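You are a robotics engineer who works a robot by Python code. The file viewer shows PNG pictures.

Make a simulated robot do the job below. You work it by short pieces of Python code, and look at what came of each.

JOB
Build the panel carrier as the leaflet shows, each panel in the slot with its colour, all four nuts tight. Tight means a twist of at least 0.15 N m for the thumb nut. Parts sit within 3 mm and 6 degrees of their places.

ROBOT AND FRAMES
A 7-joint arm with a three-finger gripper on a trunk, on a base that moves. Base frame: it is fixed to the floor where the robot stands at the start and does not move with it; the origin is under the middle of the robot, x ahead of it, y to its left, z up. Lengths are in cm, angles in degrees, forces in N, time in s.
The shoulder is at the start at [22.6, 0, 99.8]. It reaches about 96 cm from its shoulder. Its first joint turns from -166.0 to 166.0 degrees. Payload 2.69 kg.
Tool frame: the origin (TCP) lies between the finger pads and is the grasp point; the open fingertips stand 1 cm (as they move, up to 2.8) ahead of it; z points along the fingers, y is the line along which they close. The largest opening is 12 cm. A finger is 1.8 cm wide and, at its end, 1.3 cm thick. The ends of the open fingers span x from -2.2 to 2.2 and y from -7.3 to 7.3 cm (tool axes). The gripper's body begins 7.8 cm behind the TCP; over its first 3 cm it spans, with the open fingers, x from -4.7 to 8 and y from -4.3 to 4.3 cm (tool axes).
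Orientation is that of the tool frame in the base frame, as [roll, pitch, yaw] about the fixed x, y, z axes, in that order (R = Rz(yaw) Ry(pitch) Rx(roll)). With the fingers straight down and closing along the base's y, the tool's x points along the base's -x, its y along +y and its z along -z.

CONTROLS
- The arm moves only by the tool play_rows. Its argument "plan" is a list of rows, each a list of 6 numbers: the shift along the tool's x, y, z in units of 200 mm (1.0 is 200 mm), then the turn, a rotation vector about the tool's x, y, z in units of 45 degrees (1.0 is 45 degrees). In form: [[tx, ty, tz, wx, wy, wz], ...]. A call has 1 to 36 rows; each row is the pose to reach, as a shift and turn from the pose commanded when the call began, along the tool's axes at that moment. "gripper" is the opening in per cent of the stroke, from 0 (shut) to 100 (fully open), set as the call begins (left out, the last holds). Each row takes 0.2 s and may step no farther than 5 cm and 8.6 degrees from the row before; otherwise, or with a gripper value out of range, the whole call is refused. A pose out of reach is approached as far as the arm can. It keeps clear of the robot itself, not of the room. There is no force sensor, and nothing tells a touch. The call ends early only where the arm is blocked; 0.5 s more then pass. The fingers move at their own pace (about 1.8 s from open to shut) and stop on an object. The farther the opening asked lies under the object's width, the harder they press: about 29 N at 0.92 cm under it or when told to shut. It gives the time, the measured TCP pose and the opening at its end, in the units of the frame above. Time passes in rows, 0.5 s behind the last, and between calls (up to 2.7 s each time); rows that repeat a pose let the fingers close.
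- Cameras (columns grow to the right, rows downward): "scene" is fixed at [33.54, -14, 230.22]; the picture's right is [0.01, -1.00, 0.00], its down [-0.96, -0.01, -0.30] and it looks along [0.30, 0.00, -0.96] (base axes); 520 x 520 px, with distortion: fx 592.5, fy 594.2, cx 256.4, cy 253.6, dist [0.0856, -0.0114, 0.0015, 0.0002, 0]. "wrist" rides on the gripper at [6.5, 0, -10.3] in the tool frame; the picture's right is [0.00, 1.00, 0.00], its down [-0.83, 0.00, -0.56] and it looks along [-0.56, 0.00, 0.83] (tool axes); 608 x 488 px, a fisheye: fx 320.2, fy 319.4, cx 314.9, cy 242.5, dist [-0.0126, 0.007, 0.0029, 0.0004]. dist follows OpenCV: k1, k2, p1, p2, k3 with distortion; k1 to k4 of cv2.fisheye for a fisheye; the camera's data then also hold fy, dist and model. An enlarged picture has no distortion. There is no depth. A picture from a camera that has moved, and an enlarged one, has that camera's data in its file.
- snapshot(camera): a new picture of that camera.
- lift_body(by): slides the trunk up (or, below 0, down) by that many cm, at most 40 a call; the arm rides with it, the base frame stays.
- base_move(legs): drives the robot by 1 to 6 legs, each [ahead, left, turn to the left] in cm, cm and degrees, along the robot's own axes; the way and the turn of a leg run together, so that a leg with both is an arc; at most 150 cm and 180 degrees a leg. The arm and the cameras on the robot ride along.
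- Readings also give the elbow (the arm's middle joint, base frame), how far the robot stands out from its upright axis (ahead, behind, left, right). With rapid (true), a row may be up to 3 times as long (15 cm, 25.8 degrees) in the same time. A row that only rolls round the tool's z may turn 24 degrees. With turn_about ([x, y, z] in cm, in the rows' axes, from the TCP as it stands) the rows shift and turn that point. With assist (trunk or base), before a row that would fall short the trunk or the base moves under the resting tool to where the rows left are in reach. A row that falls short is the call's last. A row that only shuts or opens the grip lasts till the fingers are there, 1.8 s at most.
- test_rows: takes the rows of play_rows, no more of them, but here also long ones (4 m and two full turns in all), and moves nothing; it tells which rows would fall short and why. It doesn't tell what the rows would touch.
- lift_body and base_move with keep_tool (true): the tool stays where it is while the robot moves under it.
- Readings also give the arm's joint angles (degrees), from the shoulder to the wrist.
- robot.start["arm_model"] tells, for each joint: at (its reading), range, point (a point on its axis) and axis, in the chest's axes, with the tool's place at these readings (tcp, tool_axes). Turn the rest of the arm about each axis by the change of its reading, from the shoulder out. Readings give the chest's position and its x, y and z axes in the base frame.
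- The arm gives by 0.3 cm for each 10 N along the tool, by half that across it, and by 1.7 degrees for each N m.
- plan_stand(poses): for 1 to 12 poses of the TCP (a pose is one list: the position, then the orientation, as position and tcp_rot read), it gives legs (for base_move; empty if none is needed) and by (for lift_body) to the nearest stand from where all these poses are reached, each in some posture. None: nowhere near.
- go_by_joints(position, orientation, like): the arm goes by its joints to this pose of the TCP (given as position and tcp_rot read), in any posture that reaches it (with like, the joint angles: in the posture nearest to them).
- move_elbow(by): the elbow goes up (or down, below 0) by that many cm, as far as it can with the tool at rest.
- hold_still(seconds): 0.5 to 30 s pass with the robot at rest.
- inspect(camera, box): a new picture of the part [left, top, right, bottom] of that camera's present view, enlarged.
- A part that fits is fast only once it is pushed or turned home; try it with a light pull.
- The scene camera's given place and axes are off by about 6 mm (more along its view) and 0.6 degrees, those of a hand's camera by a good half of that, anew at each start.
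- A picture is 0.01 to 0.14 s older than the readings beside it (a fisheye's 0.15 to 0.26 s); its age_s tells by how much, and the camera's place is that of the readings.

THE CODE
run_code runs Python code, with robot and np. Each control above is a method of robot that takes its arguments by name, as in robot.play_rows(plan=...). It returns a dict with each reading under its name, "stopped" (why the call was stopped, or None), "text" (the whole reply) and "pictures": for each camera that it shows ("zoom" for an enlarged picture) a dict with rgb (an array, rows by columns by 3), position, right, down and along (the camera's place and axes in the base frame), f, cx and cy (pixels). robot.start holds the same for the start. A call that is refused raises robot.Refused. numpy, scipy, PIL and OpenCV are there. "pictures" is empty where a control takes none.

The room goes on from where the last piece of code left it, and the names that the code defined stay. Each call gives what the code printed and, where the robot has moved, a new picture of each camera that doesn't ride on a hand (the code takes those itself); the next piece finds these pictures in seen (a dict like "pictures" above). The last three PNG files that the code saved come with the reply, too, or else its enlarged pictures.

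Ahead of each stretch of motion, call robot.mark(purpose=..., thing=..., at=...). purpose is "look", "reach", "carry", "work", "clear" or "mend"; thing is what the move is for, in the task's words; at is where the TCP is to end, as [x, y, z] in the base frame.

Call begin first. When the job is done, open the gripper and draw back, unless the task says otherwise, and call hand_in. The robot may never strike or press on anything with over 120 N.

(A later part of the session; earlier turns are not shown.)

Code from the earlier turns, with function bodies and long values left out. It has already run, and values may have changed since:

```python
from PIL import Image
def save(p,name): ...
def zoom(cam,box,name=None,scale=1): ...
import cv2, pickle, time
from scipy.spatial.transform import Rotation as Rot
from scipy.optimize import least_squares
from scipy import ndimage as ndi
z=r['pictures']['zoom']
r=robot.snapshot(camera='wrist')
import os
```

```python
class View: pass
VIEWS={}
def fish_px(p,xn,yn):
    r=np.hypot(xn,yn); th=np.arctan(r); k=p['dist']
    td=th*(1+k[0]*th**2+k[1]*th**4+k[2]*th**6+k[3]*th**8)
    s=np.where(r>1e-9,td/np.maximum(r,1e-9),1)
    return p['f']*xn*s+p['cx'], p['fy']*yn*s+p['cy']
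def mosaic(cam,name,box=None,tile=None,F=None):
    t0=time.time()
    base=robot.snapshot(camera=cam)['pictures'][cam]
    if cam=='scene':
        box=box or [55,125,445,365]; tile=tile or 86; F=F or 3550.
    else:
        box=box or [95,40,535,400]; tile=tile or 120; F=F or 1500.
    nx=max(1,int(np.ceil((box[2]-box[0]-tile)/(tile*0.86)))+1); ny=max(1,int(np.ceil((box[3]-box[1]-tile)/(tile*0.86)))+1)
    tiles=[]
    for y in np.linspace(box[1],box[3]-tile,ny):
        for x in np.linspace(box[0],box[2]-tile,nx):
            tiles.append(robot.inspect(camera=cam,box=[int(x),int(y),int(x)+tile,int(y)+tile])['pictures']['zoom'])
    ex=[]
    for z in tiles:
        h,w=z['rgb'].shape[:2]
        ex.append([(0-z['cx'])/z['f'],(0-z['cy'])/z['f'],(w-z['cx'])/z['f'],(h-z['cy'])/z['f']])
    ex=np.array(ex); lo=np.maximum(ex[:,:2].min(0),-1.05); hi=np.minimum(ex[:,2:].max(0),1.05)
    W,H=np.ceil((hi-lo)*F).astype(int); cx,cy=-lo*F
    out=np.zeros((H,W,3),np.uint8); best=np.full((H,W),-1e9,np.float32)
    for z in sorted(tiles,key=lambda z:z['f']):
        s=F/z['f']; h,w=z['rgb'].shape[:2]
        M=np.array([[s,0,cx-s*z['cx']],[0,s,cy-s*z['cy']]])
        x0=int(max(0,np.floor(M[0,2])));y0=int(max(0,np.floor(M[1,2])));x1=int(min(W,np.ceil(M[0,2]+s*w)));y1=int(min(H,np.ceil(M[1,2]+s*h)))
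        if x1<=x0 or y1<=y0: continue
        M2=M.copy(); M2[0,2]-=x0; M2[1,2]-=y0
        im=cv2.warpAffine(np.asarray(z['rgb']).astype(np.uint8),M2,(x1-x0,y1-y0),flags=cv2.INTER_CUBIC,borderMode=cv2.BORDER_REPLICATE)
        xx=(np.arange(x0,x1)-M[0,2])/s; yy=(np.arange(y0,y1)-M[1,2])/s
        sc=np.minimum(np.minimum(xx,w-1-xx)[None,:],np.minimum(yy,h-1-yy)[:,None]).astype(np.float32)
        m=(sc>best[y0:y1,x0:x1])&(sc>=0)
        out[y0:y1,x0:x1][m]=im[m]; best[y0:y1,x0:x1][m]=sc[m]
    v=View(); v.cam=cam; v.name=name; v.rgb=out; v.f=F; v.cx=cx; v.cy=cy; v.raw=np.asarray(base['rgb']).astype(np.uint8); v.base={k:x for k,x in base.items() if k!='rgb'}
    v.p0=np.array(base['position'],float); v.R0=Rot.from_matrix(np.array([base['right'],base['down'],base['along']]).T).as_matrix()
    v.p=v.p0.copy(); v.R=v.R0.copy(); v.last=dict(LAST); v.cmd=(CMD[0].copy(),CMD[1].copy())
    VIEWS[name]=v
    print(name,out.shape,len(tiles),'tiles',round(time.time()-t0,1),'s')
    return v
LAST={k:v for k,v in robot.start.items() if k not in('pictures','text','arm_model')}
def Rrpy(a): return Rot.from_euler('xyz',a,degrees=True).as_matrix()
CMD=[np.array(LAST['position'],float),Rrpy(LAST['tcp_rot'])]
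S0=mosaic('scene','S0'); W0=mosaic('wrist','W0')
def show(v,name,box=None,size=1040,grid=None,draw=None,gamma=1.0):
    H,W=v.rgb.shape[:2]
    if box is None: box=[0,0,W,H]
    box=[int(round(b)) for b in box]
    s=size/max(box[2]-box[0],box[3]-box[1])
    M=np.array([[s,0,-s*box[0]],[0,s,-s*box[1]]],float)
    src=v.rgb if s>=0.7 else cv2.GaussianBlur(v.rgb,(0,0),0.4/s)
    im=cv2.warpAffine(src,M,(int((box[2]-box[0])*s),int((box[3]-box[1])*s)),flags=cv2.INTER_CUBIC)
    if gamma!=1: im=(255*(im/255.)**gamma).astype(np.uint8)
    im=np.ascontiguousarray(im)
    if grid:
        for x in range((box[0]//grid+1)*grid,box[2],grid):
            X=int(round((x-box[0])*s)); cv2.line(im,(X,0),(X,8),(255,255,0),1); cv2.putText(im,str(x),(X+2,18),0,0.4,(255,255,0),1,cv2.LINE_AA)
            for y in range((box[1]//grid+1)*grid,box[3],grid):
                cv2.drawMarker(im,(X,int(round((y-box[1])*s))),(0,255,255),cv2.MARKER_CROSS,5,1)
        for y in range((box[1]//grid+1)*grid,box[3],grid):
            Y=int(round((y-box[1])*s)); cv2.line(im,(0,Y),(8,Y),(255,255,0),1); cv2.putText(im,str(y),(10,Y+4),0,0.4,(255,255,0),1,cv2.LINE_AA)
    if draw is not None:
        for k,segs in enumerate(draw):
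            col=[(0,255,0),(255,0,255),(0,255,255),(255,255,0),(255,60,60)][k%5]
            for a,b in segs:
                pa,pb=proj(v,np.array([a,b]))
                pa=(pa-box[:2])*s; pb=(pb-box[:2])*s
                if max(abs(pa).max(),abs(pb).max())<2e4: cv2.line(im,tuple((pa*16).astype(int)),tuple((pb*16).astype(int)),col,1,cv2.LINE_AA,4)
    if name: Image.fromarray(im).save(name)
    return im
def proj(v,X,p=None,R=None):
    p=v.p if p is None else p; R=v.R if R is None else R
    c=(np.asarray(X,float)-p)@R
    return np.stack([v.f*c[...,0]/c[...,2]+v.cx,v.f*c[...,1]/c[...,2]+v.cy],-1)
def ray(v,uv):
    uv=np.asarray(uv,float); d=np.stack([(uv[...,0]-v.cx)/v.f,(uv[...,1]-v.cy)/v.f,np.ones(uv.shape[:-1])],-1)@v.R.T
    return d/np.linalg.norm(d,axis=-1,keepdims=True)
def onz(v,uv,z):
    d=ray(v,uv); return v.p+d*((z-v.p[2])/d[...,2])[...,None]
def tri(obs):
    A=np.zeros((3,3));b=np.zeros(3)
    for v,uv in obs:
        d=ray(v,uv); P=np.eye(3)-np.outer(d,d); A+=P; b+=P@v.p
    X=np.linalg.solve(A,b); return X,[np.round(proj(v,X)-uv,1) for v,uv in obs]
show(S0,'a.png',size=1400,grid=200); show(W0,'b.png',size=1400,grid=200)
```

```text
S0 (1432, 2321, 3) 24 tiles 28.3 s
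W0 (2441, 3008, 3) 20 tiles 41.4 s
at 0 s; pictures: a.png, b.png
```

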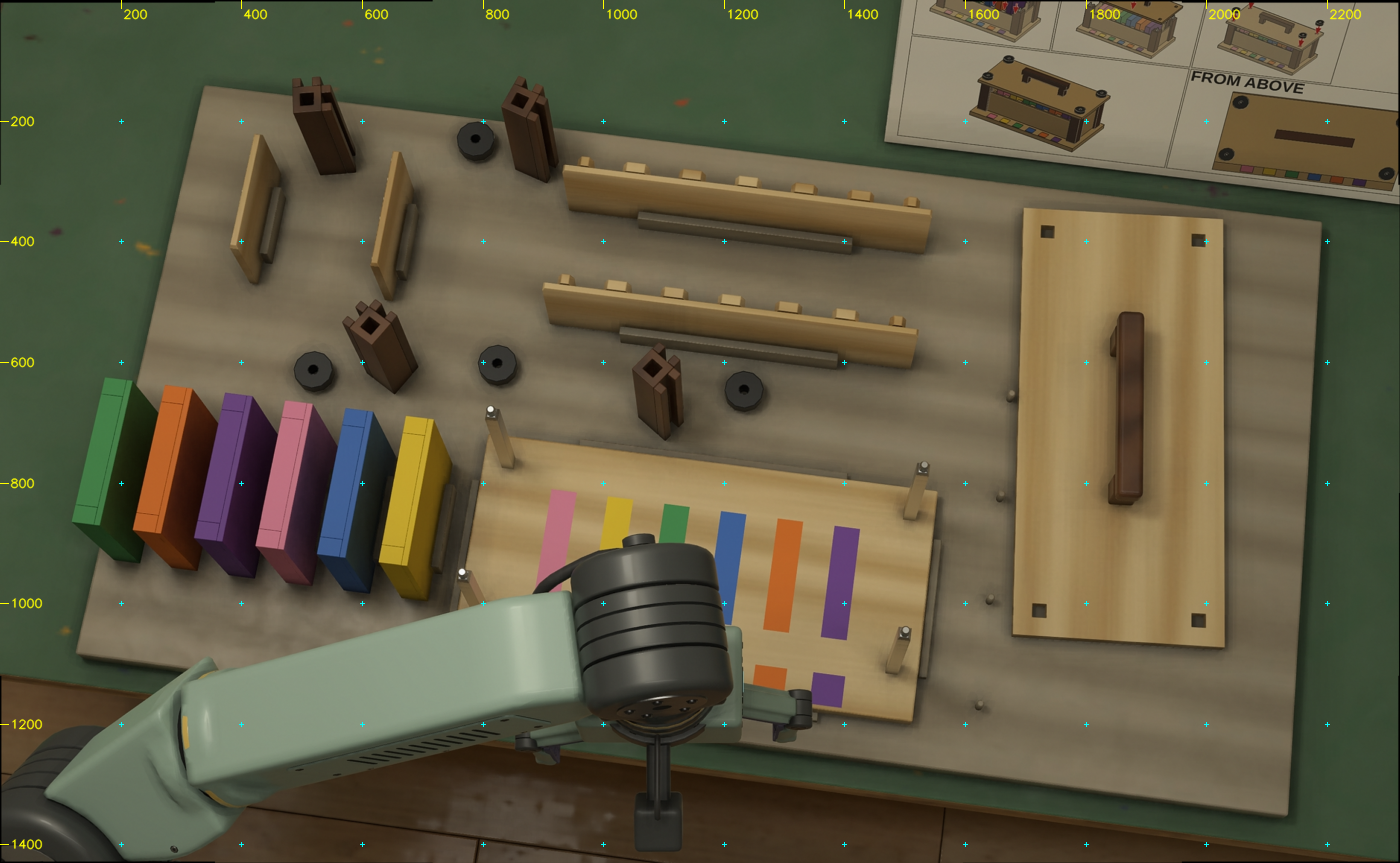

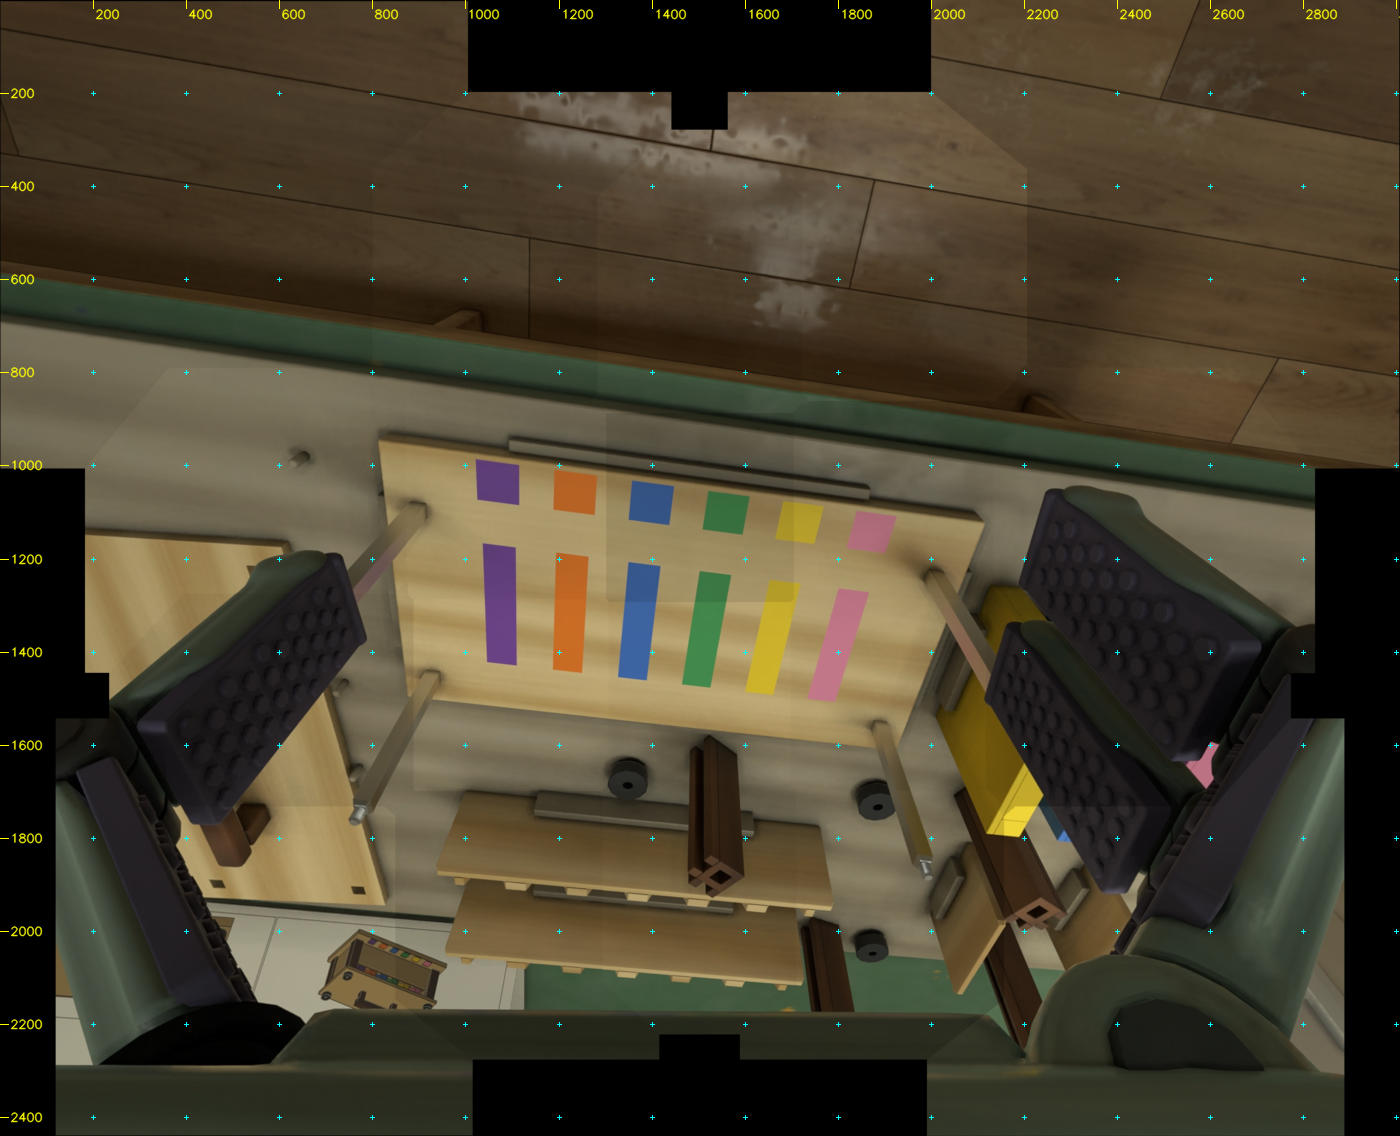

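```python
def samp(v,P):
    if not hasattr(v,'fl'): v.fl=None
    P=np.asarray(P,np.float32); sh=P.shape[:-1]; P=P.reshape(-1,2)
    out=np.stack([ndi.map_coordinates(v.rgb[...,c],[P[:,1],P[:,0]],order=1,output=np.float32,mode='nearest') for c in range(3)],-1)
    return out.reshape(sh+(3,))
def edge_pts(v,a,b,w=6,n=12,t0=0.15,t1=0.85,sig=1.0,along=2):
    a=np.array(a,float);b=np.array(b,float); d=(b-a)/np.linalg.norm(b-a); nr=np.array([-d[1],d[0]])
    s=np.arange(-w-2,w+2.01,0.25); ts=np.linspace(t0,t1,n); al=np.arange(-along,along+1)
    P=a+ts[:,None,None,None]*(b-a)+al[None,:,None,None]*d+s[None,None,:,None]*nr
    I=samp(v,P).mean(1)
    G=np.linalg.norm(ndi.gaussian_filter1d(I,sig*4,axis=1,order=1,mode='nearest'),axis=-1)*4
    G[:,:8]=0;G[:,-8:]=0
    k=G.argmax(1); g=G[np.arange(n),k]
    return a+ts[:,None]*(b-a)+s[k][:,None]*nr, g
def fit_line(P):
    w=np.ones(len(P))
    for i in range(6):
        c=(P*w[:,None]).sum(0)/w.sum(); u,s,vt=np.linalg.svd((P-c)*np.sqrt(w)[:,None]); nr=vt[1]; r=(P-c)@nr; w=1/(1+(r/0.5)**2)
    return np.r_[nr,-nr@c], np.median(abs(r))
def refine_poly(v,Q,w=6,it=2):
    Q=np.array(Q,float); n=len(Q)
    for k in range(it):
        L=[fit_line(edge_pts(v,Q[i],Q[(i+1)%n],w=w if k==0 else 3)[0]) for i in range(n)]
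        Q=np.array([(lambda x:x[:2]/x[2])(np.cross(L[i-1][0],L[i][0])) for i in range(n)])
    return Q,[round(l[1],2) for l in L]
def blob_quad(v,seed,tol=28):
    x,y=map(int,seed); x0=max(0,x-400);y0=max(0,y-400); sub=cv2.GaussianBlur(v.rgb[y0:y+400,x0:x+400],(0,0),1).astype(float)
    ch=sub/sub.sum(-1,keepdims=True)*400
    m=np.linalg.norm(ch-ch[y-y0,x-x0],axis=-1)<tol
    lab,_=ndi.label(m); m=(lab==lab[y-y0,x-x0]).astype(np.uint8)
    c=max(cv2.findContours(m,cv2.RETR_EXTERNAL,cv2.CHAIN_APPROX_NONE)[0],key=len)
    for e in np.arange(3,30):
        q=cv2.approxPolyDP(c,e,True)[:,0]
        if len(q)<=4: break
    return refine_poly(v,q+[x0,y0])
kW=3008/1400; kS=2321/1400
cols=['pink','yellow','green','blue','orange','purple']
wl=dict(zip(cols,[(838,645),(773,637),(706,628),(639,620),(570,612),(500,603)]))
ws=dict(zip(cols,[(871,531),(799,522),(726,512),(651,502),(575,492),(497,481)]))
QW={}
for c in cols:
    for nm,d in (('L',wl),('S',ws)):
        Q,e=blob_quad(W0,np.array(d[c])*kW,tol=22); QW[c+nm]=Q; print(c,nm,np.round(Q,1).tolist(),e)
QS={}
for nm,s in (('orangeL',(783,575)),('purpleL',(840,583)),('purpleS',(828,690))):
    Q,e=blob_quad(S0,np.array(s)*kS,tol=22); QS[nm]=Q; print(nm,np.round(Q,1).tolist(),e)
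```

```text
pink L [[1866.9, 1271.4], [1801.0, 1263.0], [1733.1, 1500.2], [1792.9, 1507.1]] [np.float64(0.0), np.float64(0.03), np.float64(0.0), np.float64(0.0)]
pink S [[1840.0, 1096.4], [1817.2, 1176.9], [1900.9, 1187.7], [1926.0, 1108.1]] [np.float64(0.02), np.float64(0.0), np.float64(0.02), np.float64(0.0)]
yellow L [[1719.2, 1252.9], [1652.8, 1245.1], [1599.7, 1484.9], [1660.3, 1491.8]] [np.float64(0.11), np.float64(0.02), np.float64(0.0), np.float64(0.13)]
yellow S [[1682.1, 1075.4], [1664.3, 1157.2], [1748.7, 1167.5], [1769.1, 1086.7]] [np.float64(0.0), np.float64(0.06), np.float64(0.0), np.float64(0.05)]
green L [[1502.4, 1225.9], [1464.0, 1469.4], [1525.0, 1476.4], [1570.1, 1234.5]] [np.float64(0.0), np.float64(0.0), np.float64(0.04), np.float64(0.03)]
green S [[1521.1, 1053.7], [1508.2, 1136.5], [1594.2, 1147.7], [1609.9, 1065.7]] [np.float64(0.0), np.float64(0.0), np.float64(0.0), np.float64(0.0)]
blue L [[1349.3, 1206.5], [1326.6, 1453.6], [1388.4, 1460.7], [1418.2, 1215.2]] [np.float64(0.0), np.float64(0.0), np.float64(0.0), np.float64(0.0)]
blue S [[1357.2, 1031.5], [1349.7, 1115.7], [1437.0, 1127.1], [1447.3, 1043.6]] [np.float64(0.0), np.float64(0.0), np.float64(0.0), np.float64(0.0)]
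orange L [[1193.7, 1186.0], [1186.9, 1437.7], [1249.6, 1444.8], [1263.5, 1195.1]] [np.float64(0.0), np.float64(0.0), np.float64(0.05), np.float64(0.0)]
orange S [[1190.2, 1008.3], [1188.1, 1094.0], [1276.6, 1105.5], [1281.9, 1020.9]] [np.float64(0.03), np.float64(0.0), np.float64(0.0), np.float64(0.0)]
purple L [[1036.1, 1166.2], [1045.6, 1421.5], [1109.1, 1428.7], [1107.0, 1175.2]] [np.float64(0.02), np.float64(0.0), np.float64(0.0), np.float64(0.0)]
purple S [[1021.0, 985.6], [1024.6, 1072.4], [1114.5, 1084.4], [1114.2, 998.3]] [np.float64(0.0), np.float64(0.03), np.float64(0.03), np.float64(0.0)]
orangeL [[1288.6, 858.5], [1264.0, 1042.8], [1307.0, 1048.1], [1330.9, 864.0]] [np.float64(0.0), np.float64(0.0), np.float64(0.0), np.float64(0.0)]
purpleL [[1382.7, 870.7], [1359.9, 1055.2], [1402.9, 1060.9], [1425.0, 876.2]] [np.float64(0.0), np.float64(0.0), np.float64(0.0), np.float64(0.0)]
purpleS [[1346.2, 1113.4], [1344.6, 1166.2], [1394.4, 1172.8], [1400.5, 1120.6]] [np.float64(0.42), np.float64(0.0), np.float64(0.0), np.float64(0.0)]
at 0 s; pictures: none, as the robot has not moved
```

```python
def sheet(items,name,cell=350,ncol=4,grid=20,gamma=0.8,draw=None):
    ims=[]
    for v,c,h in items:
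        ims.append(show(v,None,[c[0]-h,c[1]-h,c[0]+h,c[1]+h],size=cell,grid=grid,gamma=gamma,draw=draw)[:cell,:cell])
    nr=-(-len(ims)//ncol); out=np.zeros((nr*(cell+4),ncol*(cell+4),3),np.uint8)
    for i,im in enumerate(ims):
        y=(i//ncol)*(cell+4);x=(i%ncol)*(cell+4); out[y:y+im.shape[0],x:x+im.shape[1]]=im
    Image.fromarray(out).save(name)
sheet([(S0,(815,690),35),(S0,(1530,780),35),(S0,(765,955),35),(S0,(1500,1050),35),
       (S0,(840,760),35),(S0,(1510,850),35),(S0,(1485,1100),35),(S0,(1232,648),35),
       (S0,(824,604),35),(S0,(518,614),35),(S0,(788,232),35),(S0,(1540,820),35)],'a.png')
sheet([(W0,(1985,1865),35),(W0,(770,1745),35),(W0,(1890,1560),35),(W0,(925,1455),35),
       (W0,(895,1095),35),(W0,(2005,1235),35),(W0,(1348,1680),45),(W0,(1882,1720),45),
       (W0,(1872,2035),45),(W0,(1540,1880),65),(W0,(2228,1958),65),(W0,(770,1912),45)],'b.png')
sheet([(S0,(515,160),50),(S0,(868,160),50),(S0,(610,530),50),(S0,(1090,605),50),(S0,(555,260),50),(S0,(895,265),50),(S0,(655,620),50),(S0,(1100,695),50)],'c.png')
```

```text
at 0 s; pictures: a.png, b.png, c.png
```

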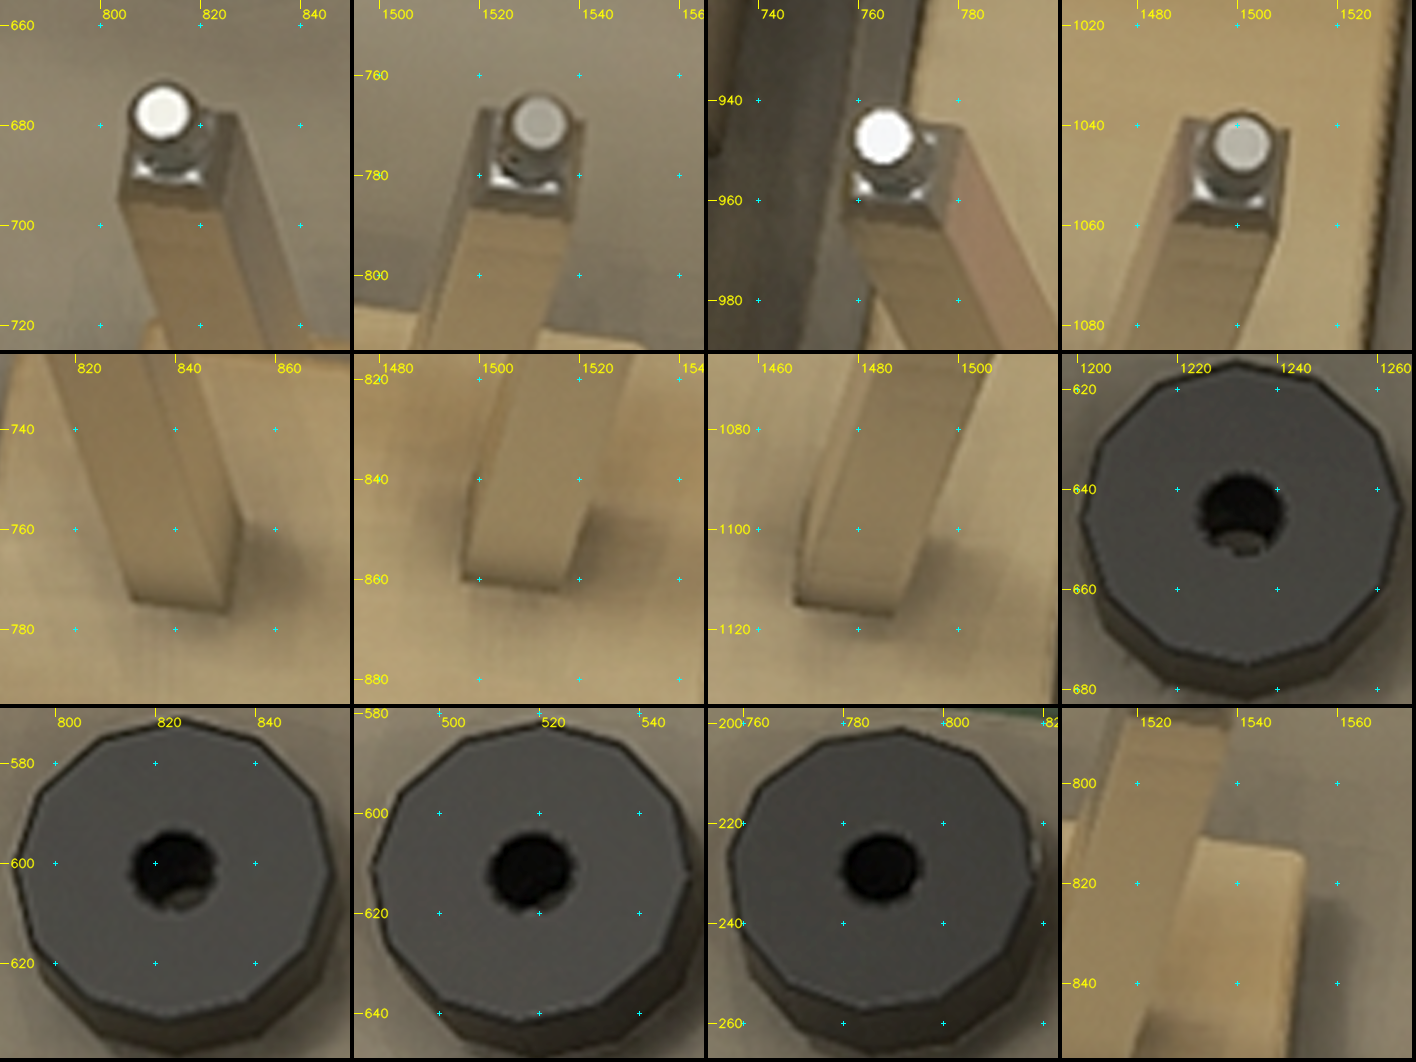

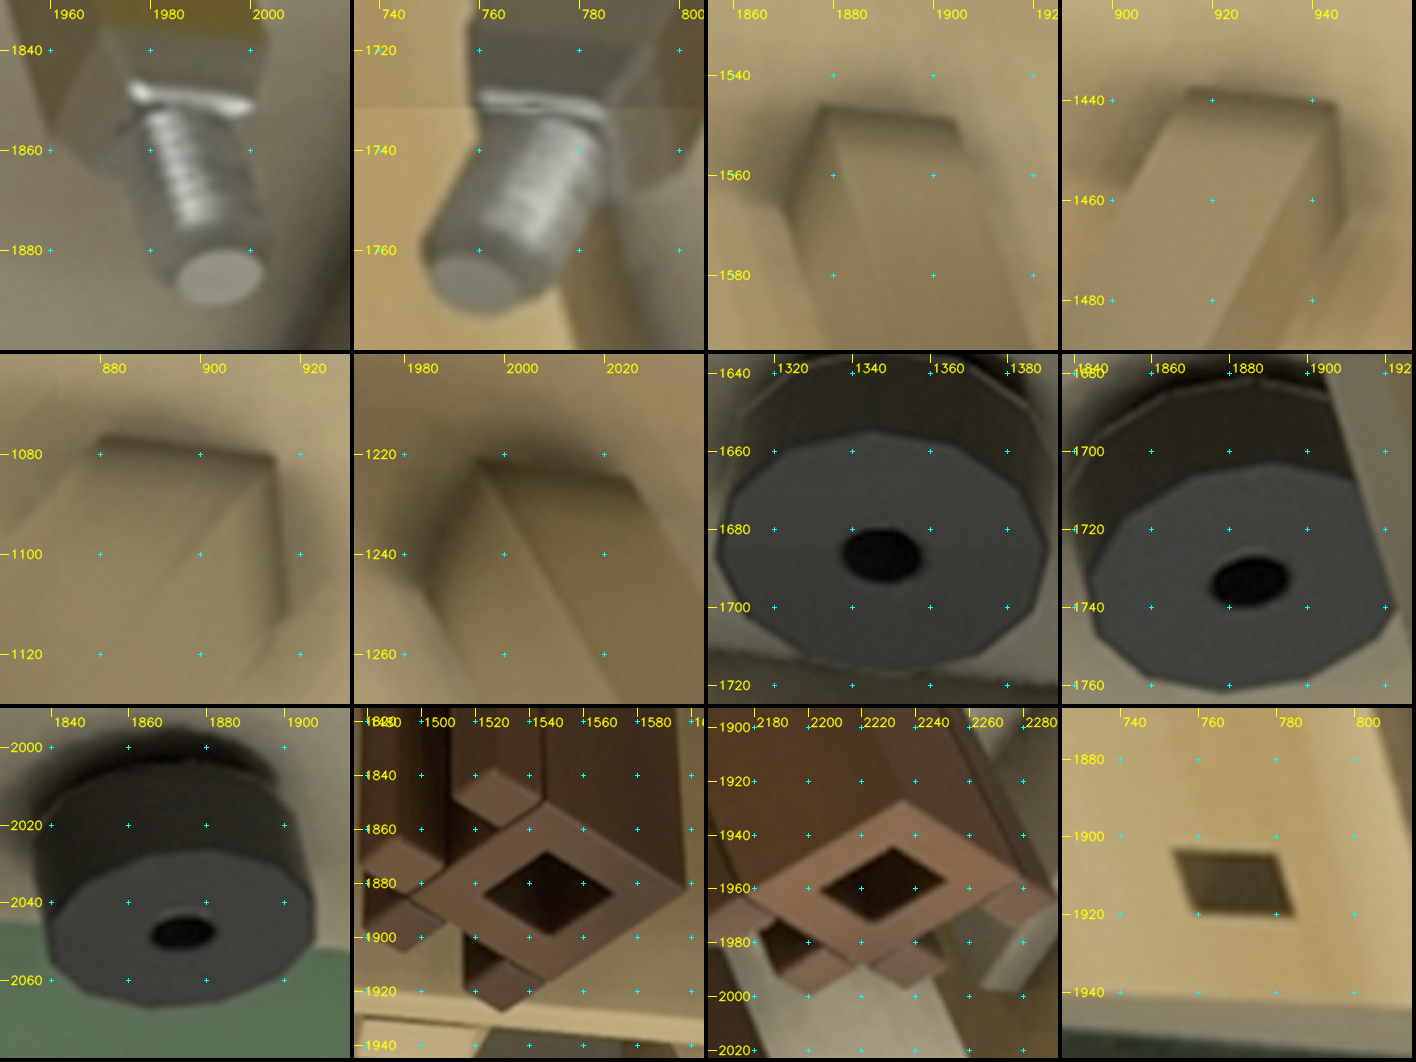

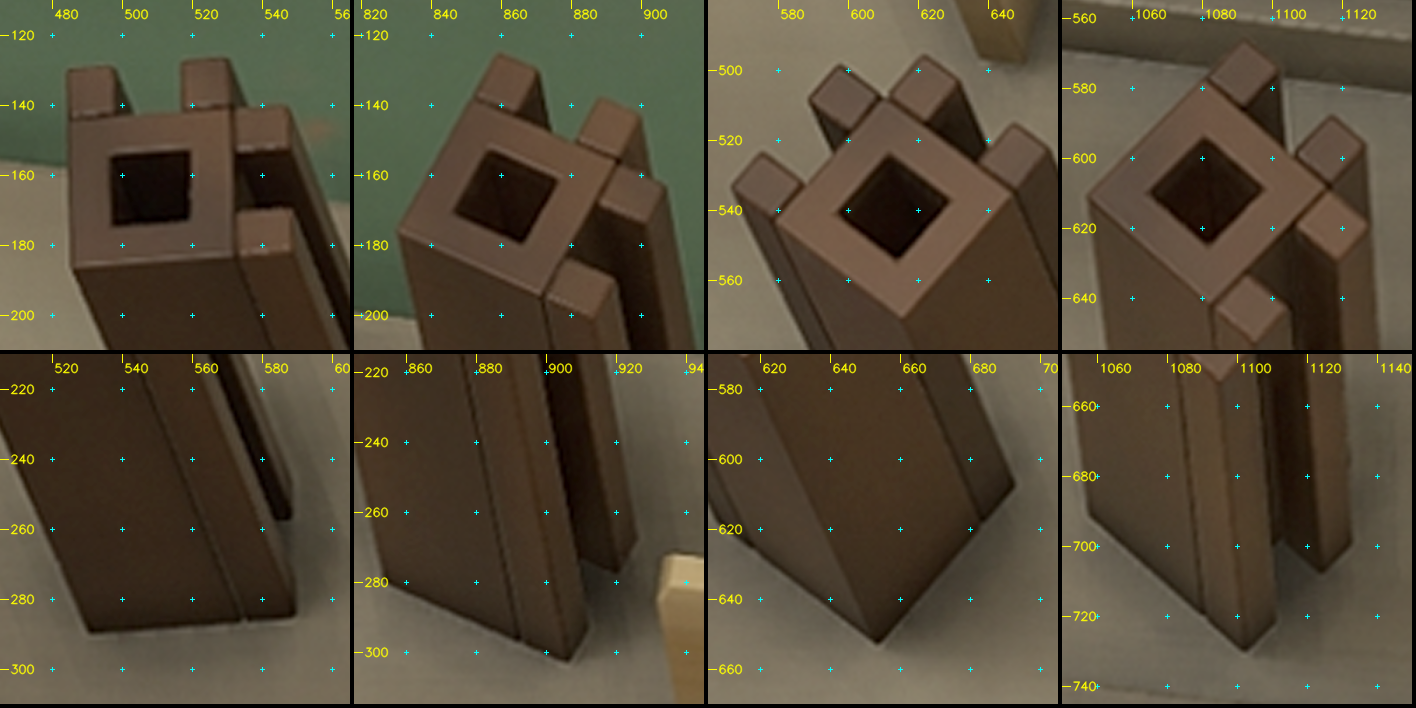

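```python
OBS=[]  # (view name, point name, uv)
def add(vn,pn,uv): OBS.append((vn,pn,np.array(uv,float)))
def order(Q,cam):
    # corners: nl,nr,fr,fl (near/far, left/right) by base axes
    return Q
def addquad(v,nm,Q,z=80):
    P=onz(v,Q,z)[:,:2]; c=P.mean(0); 
    a=np.radians(-7); Rz=np.array([[np.cos(a),np.sin(a)],[-np.sin(a),np.cos(a)]]); L=(P-c)@Rz.T
    for q,l in zip(Q,L): add(v.name,nm+('f' if l[0]>0 else 'n')+('l' if l[1]>0 else 'r'),q)
for k,Q in QW.items(): addquad(W0,k,Q)
for k in('orangeL','purpleL'): addquad(S0,k,QS[k])
for n,s,w in [('tipFL',(812.4,677.4),(1994,1885.5)),('tipFR',(1532,769.5),(759.5,1767)),
  ('bFLl',(831.5,774.3),(1904,1549)),('bFLr',(850.7,777.2),(1877.5,1546)),('bFRl',(1496.3,860),(945,1440.7)),('bFRr',(1515.5,862.5),(915,1437.5)),
  ('bNRl',(1467.2,1114.8),(915,1080.5)),('bNRr',(1486.5,1117.5),(880,1076)),
  ('N1',(1232.7,644.7),(1347.6,1686.7)),('N2',(823.6,601.2),(1885.3,1733.2)),('N4',(787.5,228.8),(1874,2047.6)),
  ('P1',(1081.4,609.3),(1546.8,1883.3)),('P2',(613,539),(2227.7,1958.4))]:
    add('S0',n,s); add('W0',n,w)
from collections import defaultdict
D=defaultdict(list)
for vn,pn,uv in OBS: D[pn].append((VIEWS[vn],uv))
names=[n for n in D if len(D[n])>1]
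X0=np.array([tri(D[n])[0] for n in names])
for n,x in zip(names,X0): print(n,x,tri(D[n])[1])
def pose(v,d): return v.p0+d[:3], Rot.from_rotvec(np.radians(d[3:])).as_matrix()@v.R0
def res(x):
    ps={'S0':pose(S0,x[:6]),'W0':pose(W0,x[6:12])}; X=x[12:].reshape(-1,3); r=[]
    for n,Xi in zip(names,X):
        for v,uv in D[n]: r+=list((proj(v,Xi,*ps[v.name])-uv)/0.6)
    r+=list(x[:3]/0.5)+list(x[3:6]/0.4)+list(x[6:9]/0.25)+list(x[9:12]/0.3)
    zz=np.array([Xi[2] for n,Xi in zip(names,X) if n[0] in 'opb']); r+=list((zz-zz.mean())/0.03)
    for g in (['N1','N2','N4'],['P1','P2'],['tipFL','tipFR']):
        zz=np.array([X[names.index(n),2] for n in g]); r+=list((zz-zz.mean())/0.02)
    return np.array(r)
sol=least_squares(res,np.r_[np.zeros(12),X0.ravel()])
print(sol.x[:12],np.sqrt(np.mean(sol.fun**2)))
for n,x in zip(names,sol.x[12:].reshape(-1,3)): print(n,x)
S0.p,S0.R=pose(S0,sol.x[:6]); W0.p,W0.R=pose(W0,sol.x[6:12])
```

```text
orangeLnr [ 66.232 -18.422  84.028] [array([11.2,  8.1]), array([6.7, 5.4])]
orangeLfr [ 74.28  -19.444  84.231] [array([11.5,  5.4]), array([7.7, 4.2])]
orangeLfl [ 74.555 -17.631  84.145] [array([11. ,  4.4]), array([7.5, 3.4])]
orangeLnl [ 66.529 -16.611  83.848] [array([10.7,  6.3]), array([6.6, 4.2])]
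purpleLnr [ 65.549 -22.411  84.486] [array([11.5, 11.6]), array([6.3, 7.5])]
purpleLfr [ 73.646 -23.452  84.458] [array([12.5,  8. ]), array([7.9, 6.1])]
purpleLfl [ 73.93  -21.659  84.356] [array([12.2,  6.9]), array([7.9, 5.3])]
purpleLnl [ 65.843 -20.627  84.309] [array([11.4, 10.1]), array([6.5, 6.6])]
tipFL [78.415  1.738 96.769] [array([ 4.3, -1.6]), array([ 7.4, -2. ])]
tipFR [ 74.561 -26.898  96.982] [array([8.7, 7.1]), array([17.5, 10. ])]
bFLl [78.246  2.263 84.16 ] [array([ 2.9, -1.2]), array([ 4.1, -1.4])]
bFLr [78.124  1.423 84.168] [array([ 3. , -1.2]), array([ 4.3, -1.4])]
bFRl [ 74.329 -26.491  84.556] [array([8. , 7.2]), array([13.1,  9.4])]
bFRr [ 74.183 -27.306  84.639] [array([8.2, 7.7]), array([13.6, 10.1])]
bNRl [ 63.157 -25.015  84.766] [array([5.2, 9.4]), array([11. , 15.3])]
bNRr [ 62.998 -25.801  84.931] [array([5.2, 9.9]), array([11.3, 16.2])]
N1 [ 84.156 -15.175  84.42 ] [array([8.2, 1.9]), array([10.8,  2.2])]
N2 [86.071  2.843 84.434] [array([ 4.8, -1.5]), array([ 6.3, -1.6])]
N4 [103.804   5.083  84.642] [array([ 8.2, -1.9]), array([ 9.4, -1.4])]
P1 [82.501 -8.862 93.573] [array([7.2, 0.1]), array([10.6,  0.3])]
P2 [85.346 10.544 93.754] [array([ 4.6, -2.5]), array([ 7.3, -2.6])]
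[ 0.052 -0.054  0.005  0.043  0.244 -0.589 -0.013  0.014 -0.001 -0.138 -0.165  0.325] 0.25163349534142204
orangeLnr [ 65.508 -18.377  85.388]
orangeLfr [ 73.471 -19.422  85.388]
orangeLfl [ 73.702 -17.637  85.389]
orangeLnl [ 65.74  -16.594  85.393]
purpleLnr [ 64.989 -22.357  85.387]
purpleLfr [ 72.948 -23.399  85.39 ]
purpleLfl [ 73.182 -21.617  85.389]
purpleLnl [ 65.221 -20.574  85.389]
tipFL [77.712  1.392 97.428]
tipFR [ 74.014 -26.866  97.428]
bFLl [77.361  1.83  85.388]
bFLr [77.241  1.008 85.394]
bFRl [ 73.665 -26.418  85.382]
bFRr [ 73.554 -27.247  85.391]
bNRl [ 62.711 -24.981  85.38 ]
bNRr [ 62.596 -25.805  85.394]
N1 [ 83.226 -15.269  85.486]
N2 [85.148  2.424 85.483]
N4 [102.793   4.646  85.484]
P1 [81.677 -9.052 94.353]
P2 [84.659 10.101 94.353]
at 0 s; pictures: none, as the robot has not moved
```

```python
sheet([(S0,(920,500),50),(S0,(1030,490),50),(S0,(1495,545),50),(S0,(1490,590),50),
       (S0,(960,300),60),(S0,(1520,370),60),(S0,(650,265),40),(S0,(630,460),50),
       (S0,(430,235),40),(S0,(400,435),50),(S0,(700,710),45),(S0,(660,950),60)],'a.png')
sheet([(W0,(965,1880),60),(W0,(1765,1945),60),(W0,(1005,1720),45),(W0,(1750,1790),45),
       (W0,(990,2050),60),(W0,(1700,2105),60),(W0,(2160,1770),70),(W0,(2160,1300),80),
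       (W0,(2065,2110),45),(W0,(2145,1985),45),(W0,(480,1840),90),(W0,(835,950),45)],'b.png')
sheet([(S0,(1725,372),45),(S0,(1995,390),45),(S0,(1712,1020),45),(S0,(1995,1040),45),(S0,(1870,550),55),(S0,(1865,805),55),(S0,(190,645),45),(S0,(160,890),65),
      (S0,(340,150),30),(S0,(2185,375),30),(S0,(2130,1345),30),(S0,(135,1085),30)],'c.png')
```

```text
at 0 s; pictures: a.png, b.png, c.png
```

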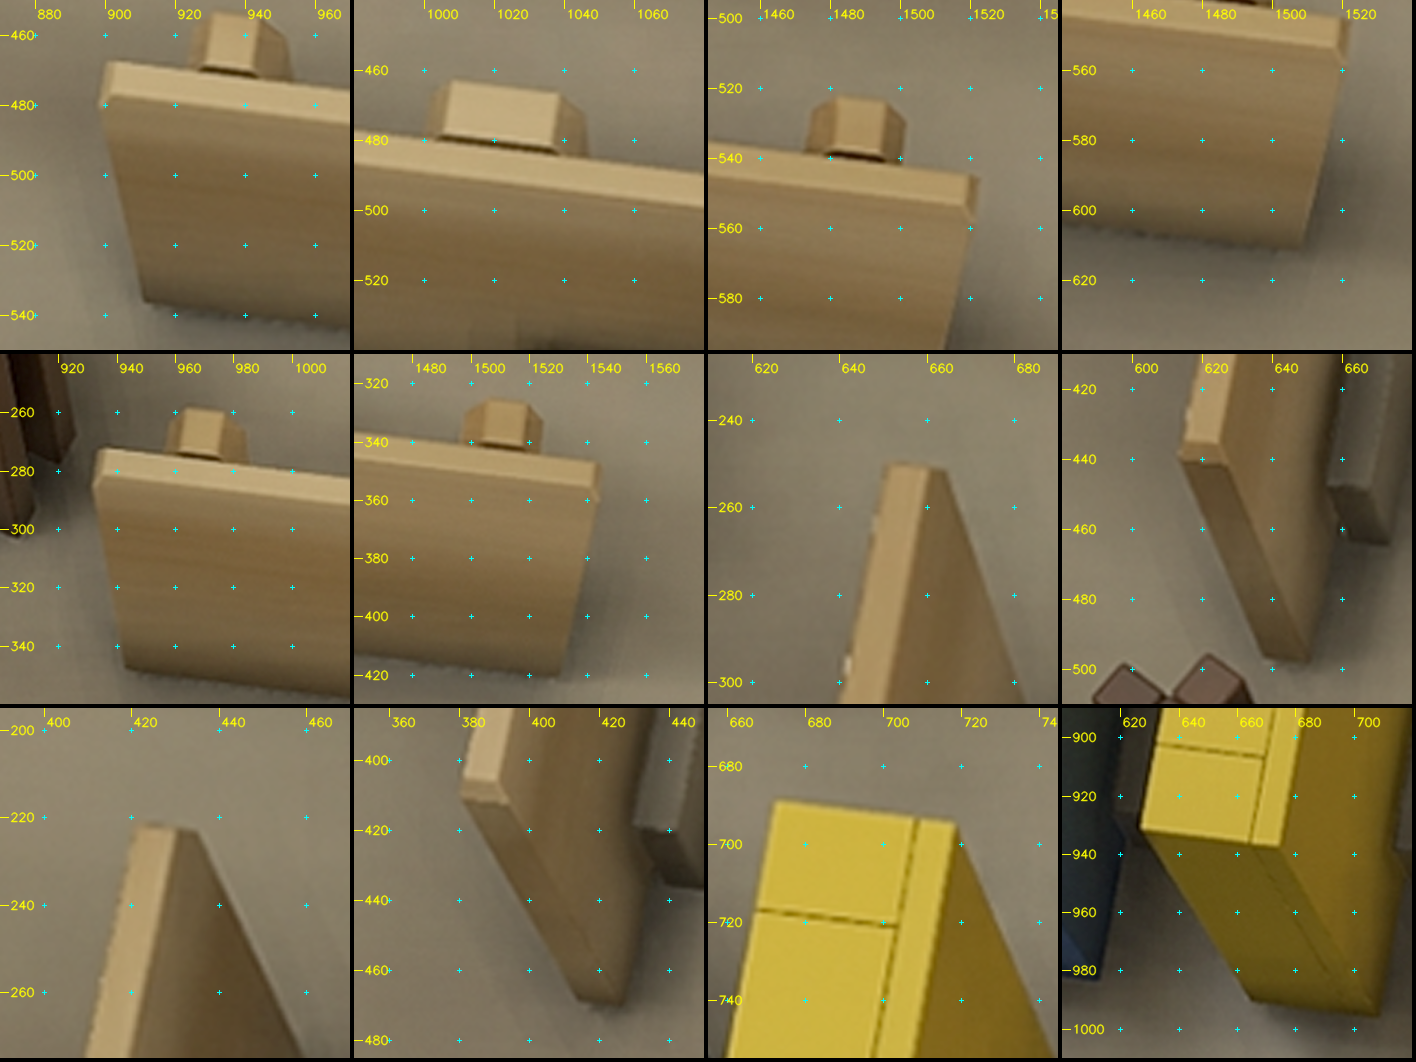

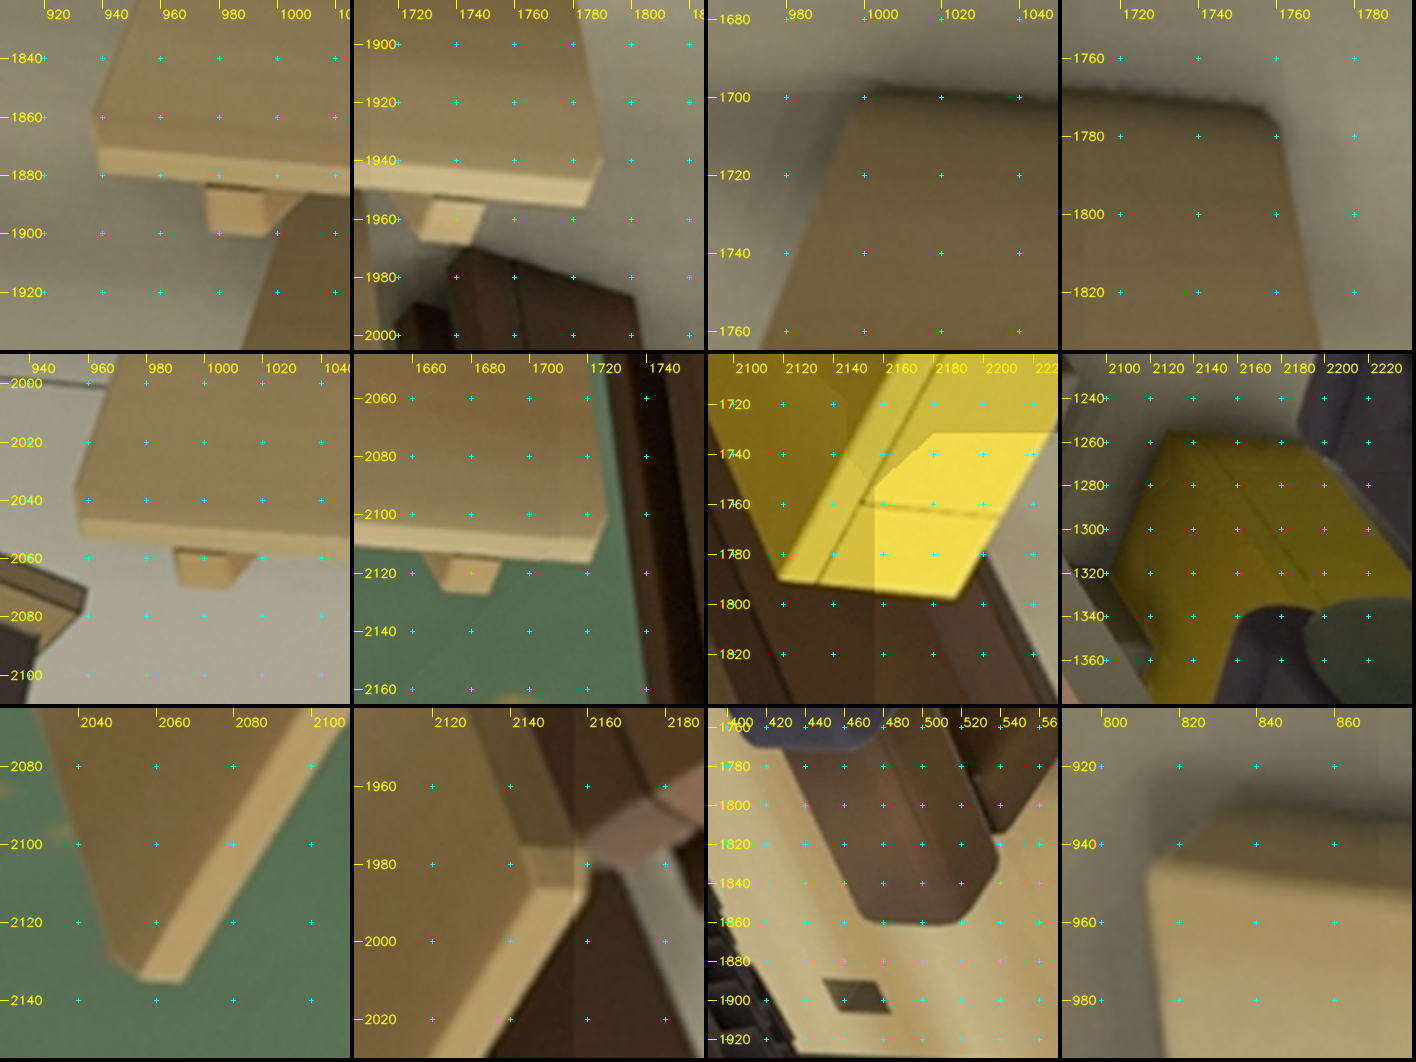

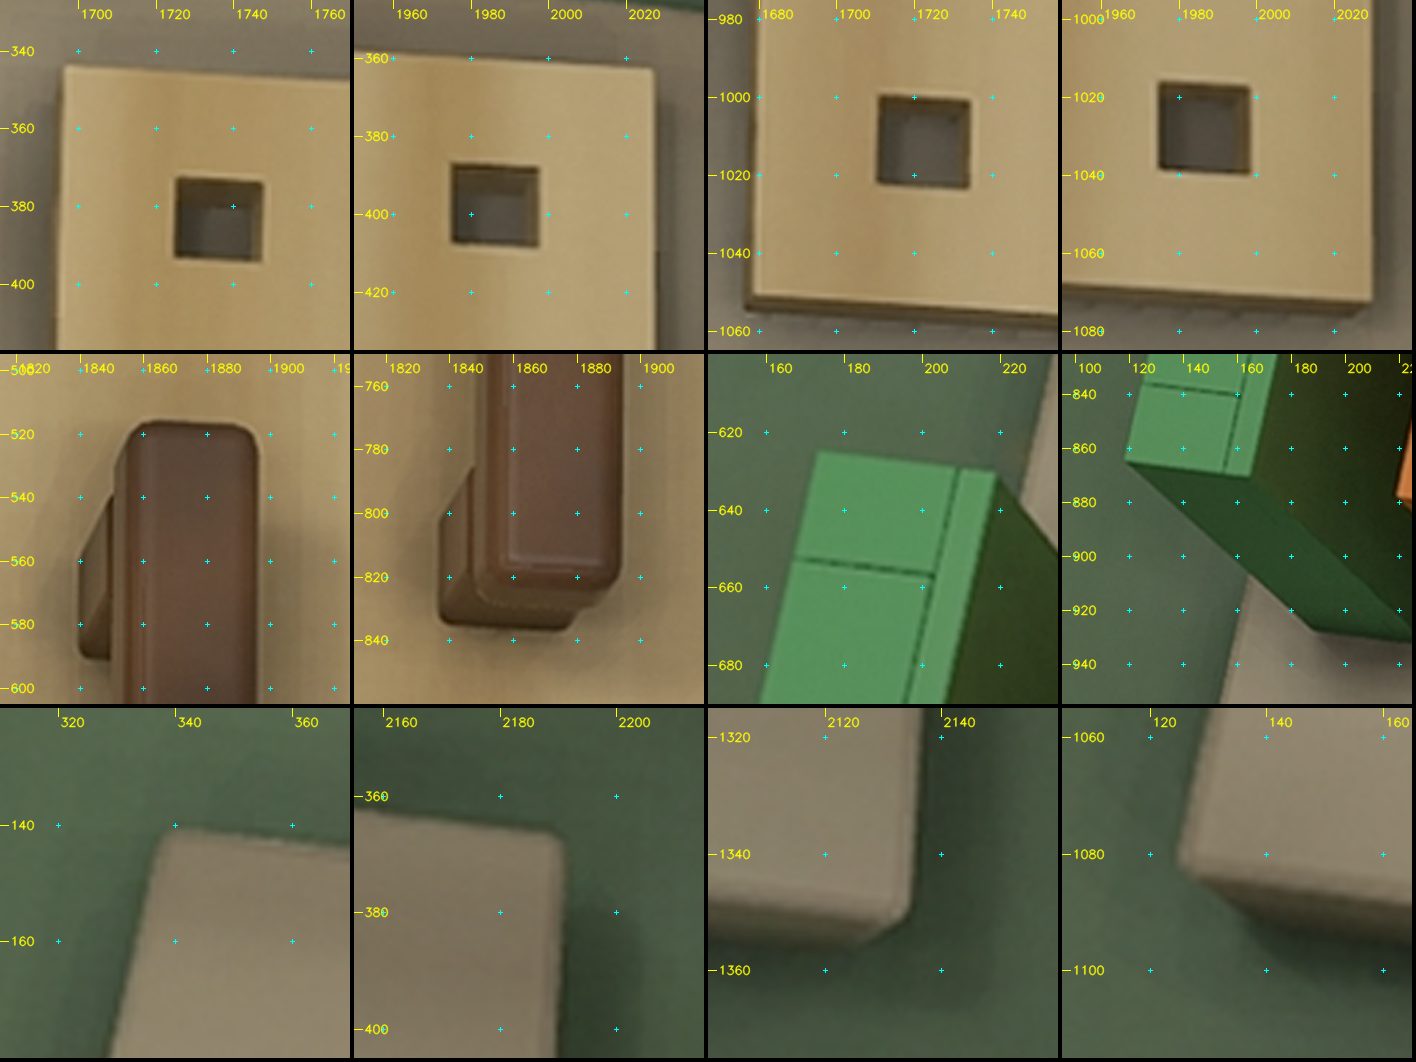

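```python
yawC=np.radians(-7.45)
def Rz(a): return np.array([[np.cos(a),-np.sin(a),0],[np.sin(a),np.cos(a),0],[0,0,1]])
OC=np.array([70.39,-12.0,0])
def C(X): return np.round((np.asarray(X)-OC)@Rz(yawC),2)
def vert(v,top,bot,zb):
    B=onz(v,bot,zb); d=ray(v,top); t=((B[:2]-v.p[:2])@d[:2])/(d[:2]@d[:2]); return B,v.p[2]+t*d[2]-zb
for n,s,w in [('wall1 TL',(900,478),(1785.5,1947)),('wall1 TR',(1518,554),(938.5,1869.5)),('wall1 BL',(912,536),(1758,1773)),('wall1 BR',(1508,611),(1000,1697)),
              ('wall2 TL',(934,282.5),(1724,2108.5)),('wall2 TR',(1542,356),(956.5,2046.5)),('yel far r',(718.5,694.5),(2118,1790)),('yel far l',(672,689),(2189.5,1798)),('yel bot',(708,995.5),(2128,1255)),
              ('end near',(624.5,436),(2146,1986.5)),('end far',(660,250.5),(2056,2135)),('lidhole',(1736.3,383.3),(769,1912)),('lidhole2',(1986,397.7),(467,1898)),('rib',(926,469),(1749.5,1954.5)),('boardNR',(1512,1196),(811.5,945))]:
    X,e=tri([(S0,s),(W0,w)]); print(n,X,C(X),e)
zk=84.3
print('post P1',vert(S0,(1047.3,611),(1057.5,691),zk)); print('post P3',vert(S0,(486.3,187),(530.5,289.5),zk))
print('yellow',vert(S0,(674.5,937.5),(708,995.5),zk))
for nm,pts in [('P1',[(1047.3,611),(1081,579),(1115,608.5),(1082,640.5),(1065.3,610),(1081,594),(1097.7,609),(1082,624.5)]),
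               ('P3',[(486.3,187),(485,144),(531,140),(532.5,182.5),(497,174.5),(496.5,154.5),(519.5,152.5),(519.5,173),(484,129.5),(497.5,128.5),(517,127),(530,126.5),(547.5,140.5),(548,152),(548,169.5),(549,181.5)])]:
    P=onz(S0,np.array(pts),94.35); c=P[:4].mean(0); e=P[1]-P[0]; a=np.arctan2(e[1],e[0]); print(nm,c,np.degrees(a)); print(((P-c)@Rz(a))[:,:2].round(2).tolist())
print('lid',onz(S0,np.array([(1736.3,383.3),(1986,397.7),(1722.5,1011.5),(1986.3,1028),(1696,343.5),(2027.5,363),(1677.5,1050.5),(2029.5,1072.5)]),84.9))
print('kit',C(onz(S0,np.array([(338,141),(2191,366),(2134,1351),(125,1082)]),84.3)))
```

```text
wall1 TL [88.621 -1.302 91.206] [16.69 12.97 91.21] [array([ 1.3, -0.3]), array([ 1.8, -0.2])]
wall1 TR [ 85.301 -27.115  91.188] [ 16.74 -13.05  91.19] [array([0., 0.]), array([0., 0.])]
wall1 BL [88.733 -1.2   84.002] [16.79 13.09 84.  ] [array([ 0.3, -0.1]), array([ 0.4, -0.1])]
wall1 BR [ 85.317 -27.292  84.018] [ 16.78 -13.23  84.02] [array([0., 0.]), array([0., 0.])]
wall2 TL [97.568 -2.454 91.201] [25.71 12.99 91.2 ] [array([ 0.1, -0. ]), array([ 0.2, -0. ])]
wall2 TR [ 94.239 -28.318  91.237] [ 25.76 -13.09  91.24] [array([-0.3, -0.2]), array([-0.4, -0.2])]
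yel far r [78.07   5.536 94.133] [ 5.34 18.38 94.13] [array([ 0.2, -0.1]), array([ 0.3, -0.1])]
yel far l [78.282  7.411 94.189] [ 5.31 20.27 94.19] [array([ 0.2, -0.1]), array([ 0.4, -0.2])]
yel bot [68.041  6.874 83.899] [-4.78 18.41 83.9 ] [array([ 0.3, -0.3]), array([ 0.5, -0.4])]
end near [90.484 10.396 91.199] [17.02 24.81 91.2 ] [array([ 0.6, -0.3]), array([ 0.8, -0.2])]
end far [99.02   9.328 91.212] [25.62 24.86 91.21] [array([-0.,  0.]), array([-0.,  0.])]
lidhole [ 95.733 -37.54   84.875] [ 28.44 -22.04  84.88] [array([-0.2, -0.2]), array([-0.3, -0.2])]
lidhole2 [ 95.082 -48.553  84.867] [ 29.22 -33.04  84.87] [array([-0.1, -0.1]), array([-0.2, -0.1])]
rib [89.033 -2.382 91.191] [17.24 11.95 91.19] [array([ 1.3, -0.2]), array([ 1.8, -0.2])]
boardNR [ 59.386 -26.777  85.239] [ -8.99 -16.08  85.24] [array([-0.2, -0.6]), array([-0.6, -1.2])]
post P1 (array([81.487, -7.7  , 84.3  ]), np.float64(10.377578189700884))
post P3 (array([100.344,  16.204,  84.3  ]), np.float64(10.26186310341619))
yellow (array([67.933,  6.829, 84.3  ]), np.float64(9.954400477531678))
P1 [81.661 -9.052 94.35 ] -44.2722744405423
[[-1.01, 0.95], [0.93, 0.95], [0.99, -0.94], [-0.91, -0.95], [-0.46, 0.46], [0.47, 0.49], [0.49, -0.45], [-0.43, -0.47]]
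P3 [101.547  15.379  94.35 ] 5.112424165561454
[[-1.02, 0.97], [0.99, 0.97], [1.01, -0.97], [-0.98, -0.97], [-0.48, 0.51], [0.46, 0.5], [0.47, -0.47], [-0.49, -0.44], [1.67, 1.0], [1.67, 0.43], [1.67, -0.4], [1.64, -0.95], [0.92, -1.67], [0.39, -1.67], [-0.43, -1.64], [-0.99, -1.67]]
lid [[ 95.715 -37.547  84.9  ]
 [ 95.062 -48.551  84.9  ]
 [ 67.247 -35.811  84.9  ]
 [ 66.577 -46.822  84.9  ]
 [ 97.62  -35.835  84.9  ]
 [ 96.729 -50.492  84.9  ]
 [ 65.572 -33.865  84.9  ]
 [ 64.685 -48.507  84.9  ]]
kit [[ 32.12  41.9   84.3 ]
 [ 32.21 -42.09  84.3 ]
 [-11.82 -42.06  84.3 ]
 [-11.78  41.89  84.3 ]]
at 0 s; pictures: none, as the robot has not moved
```

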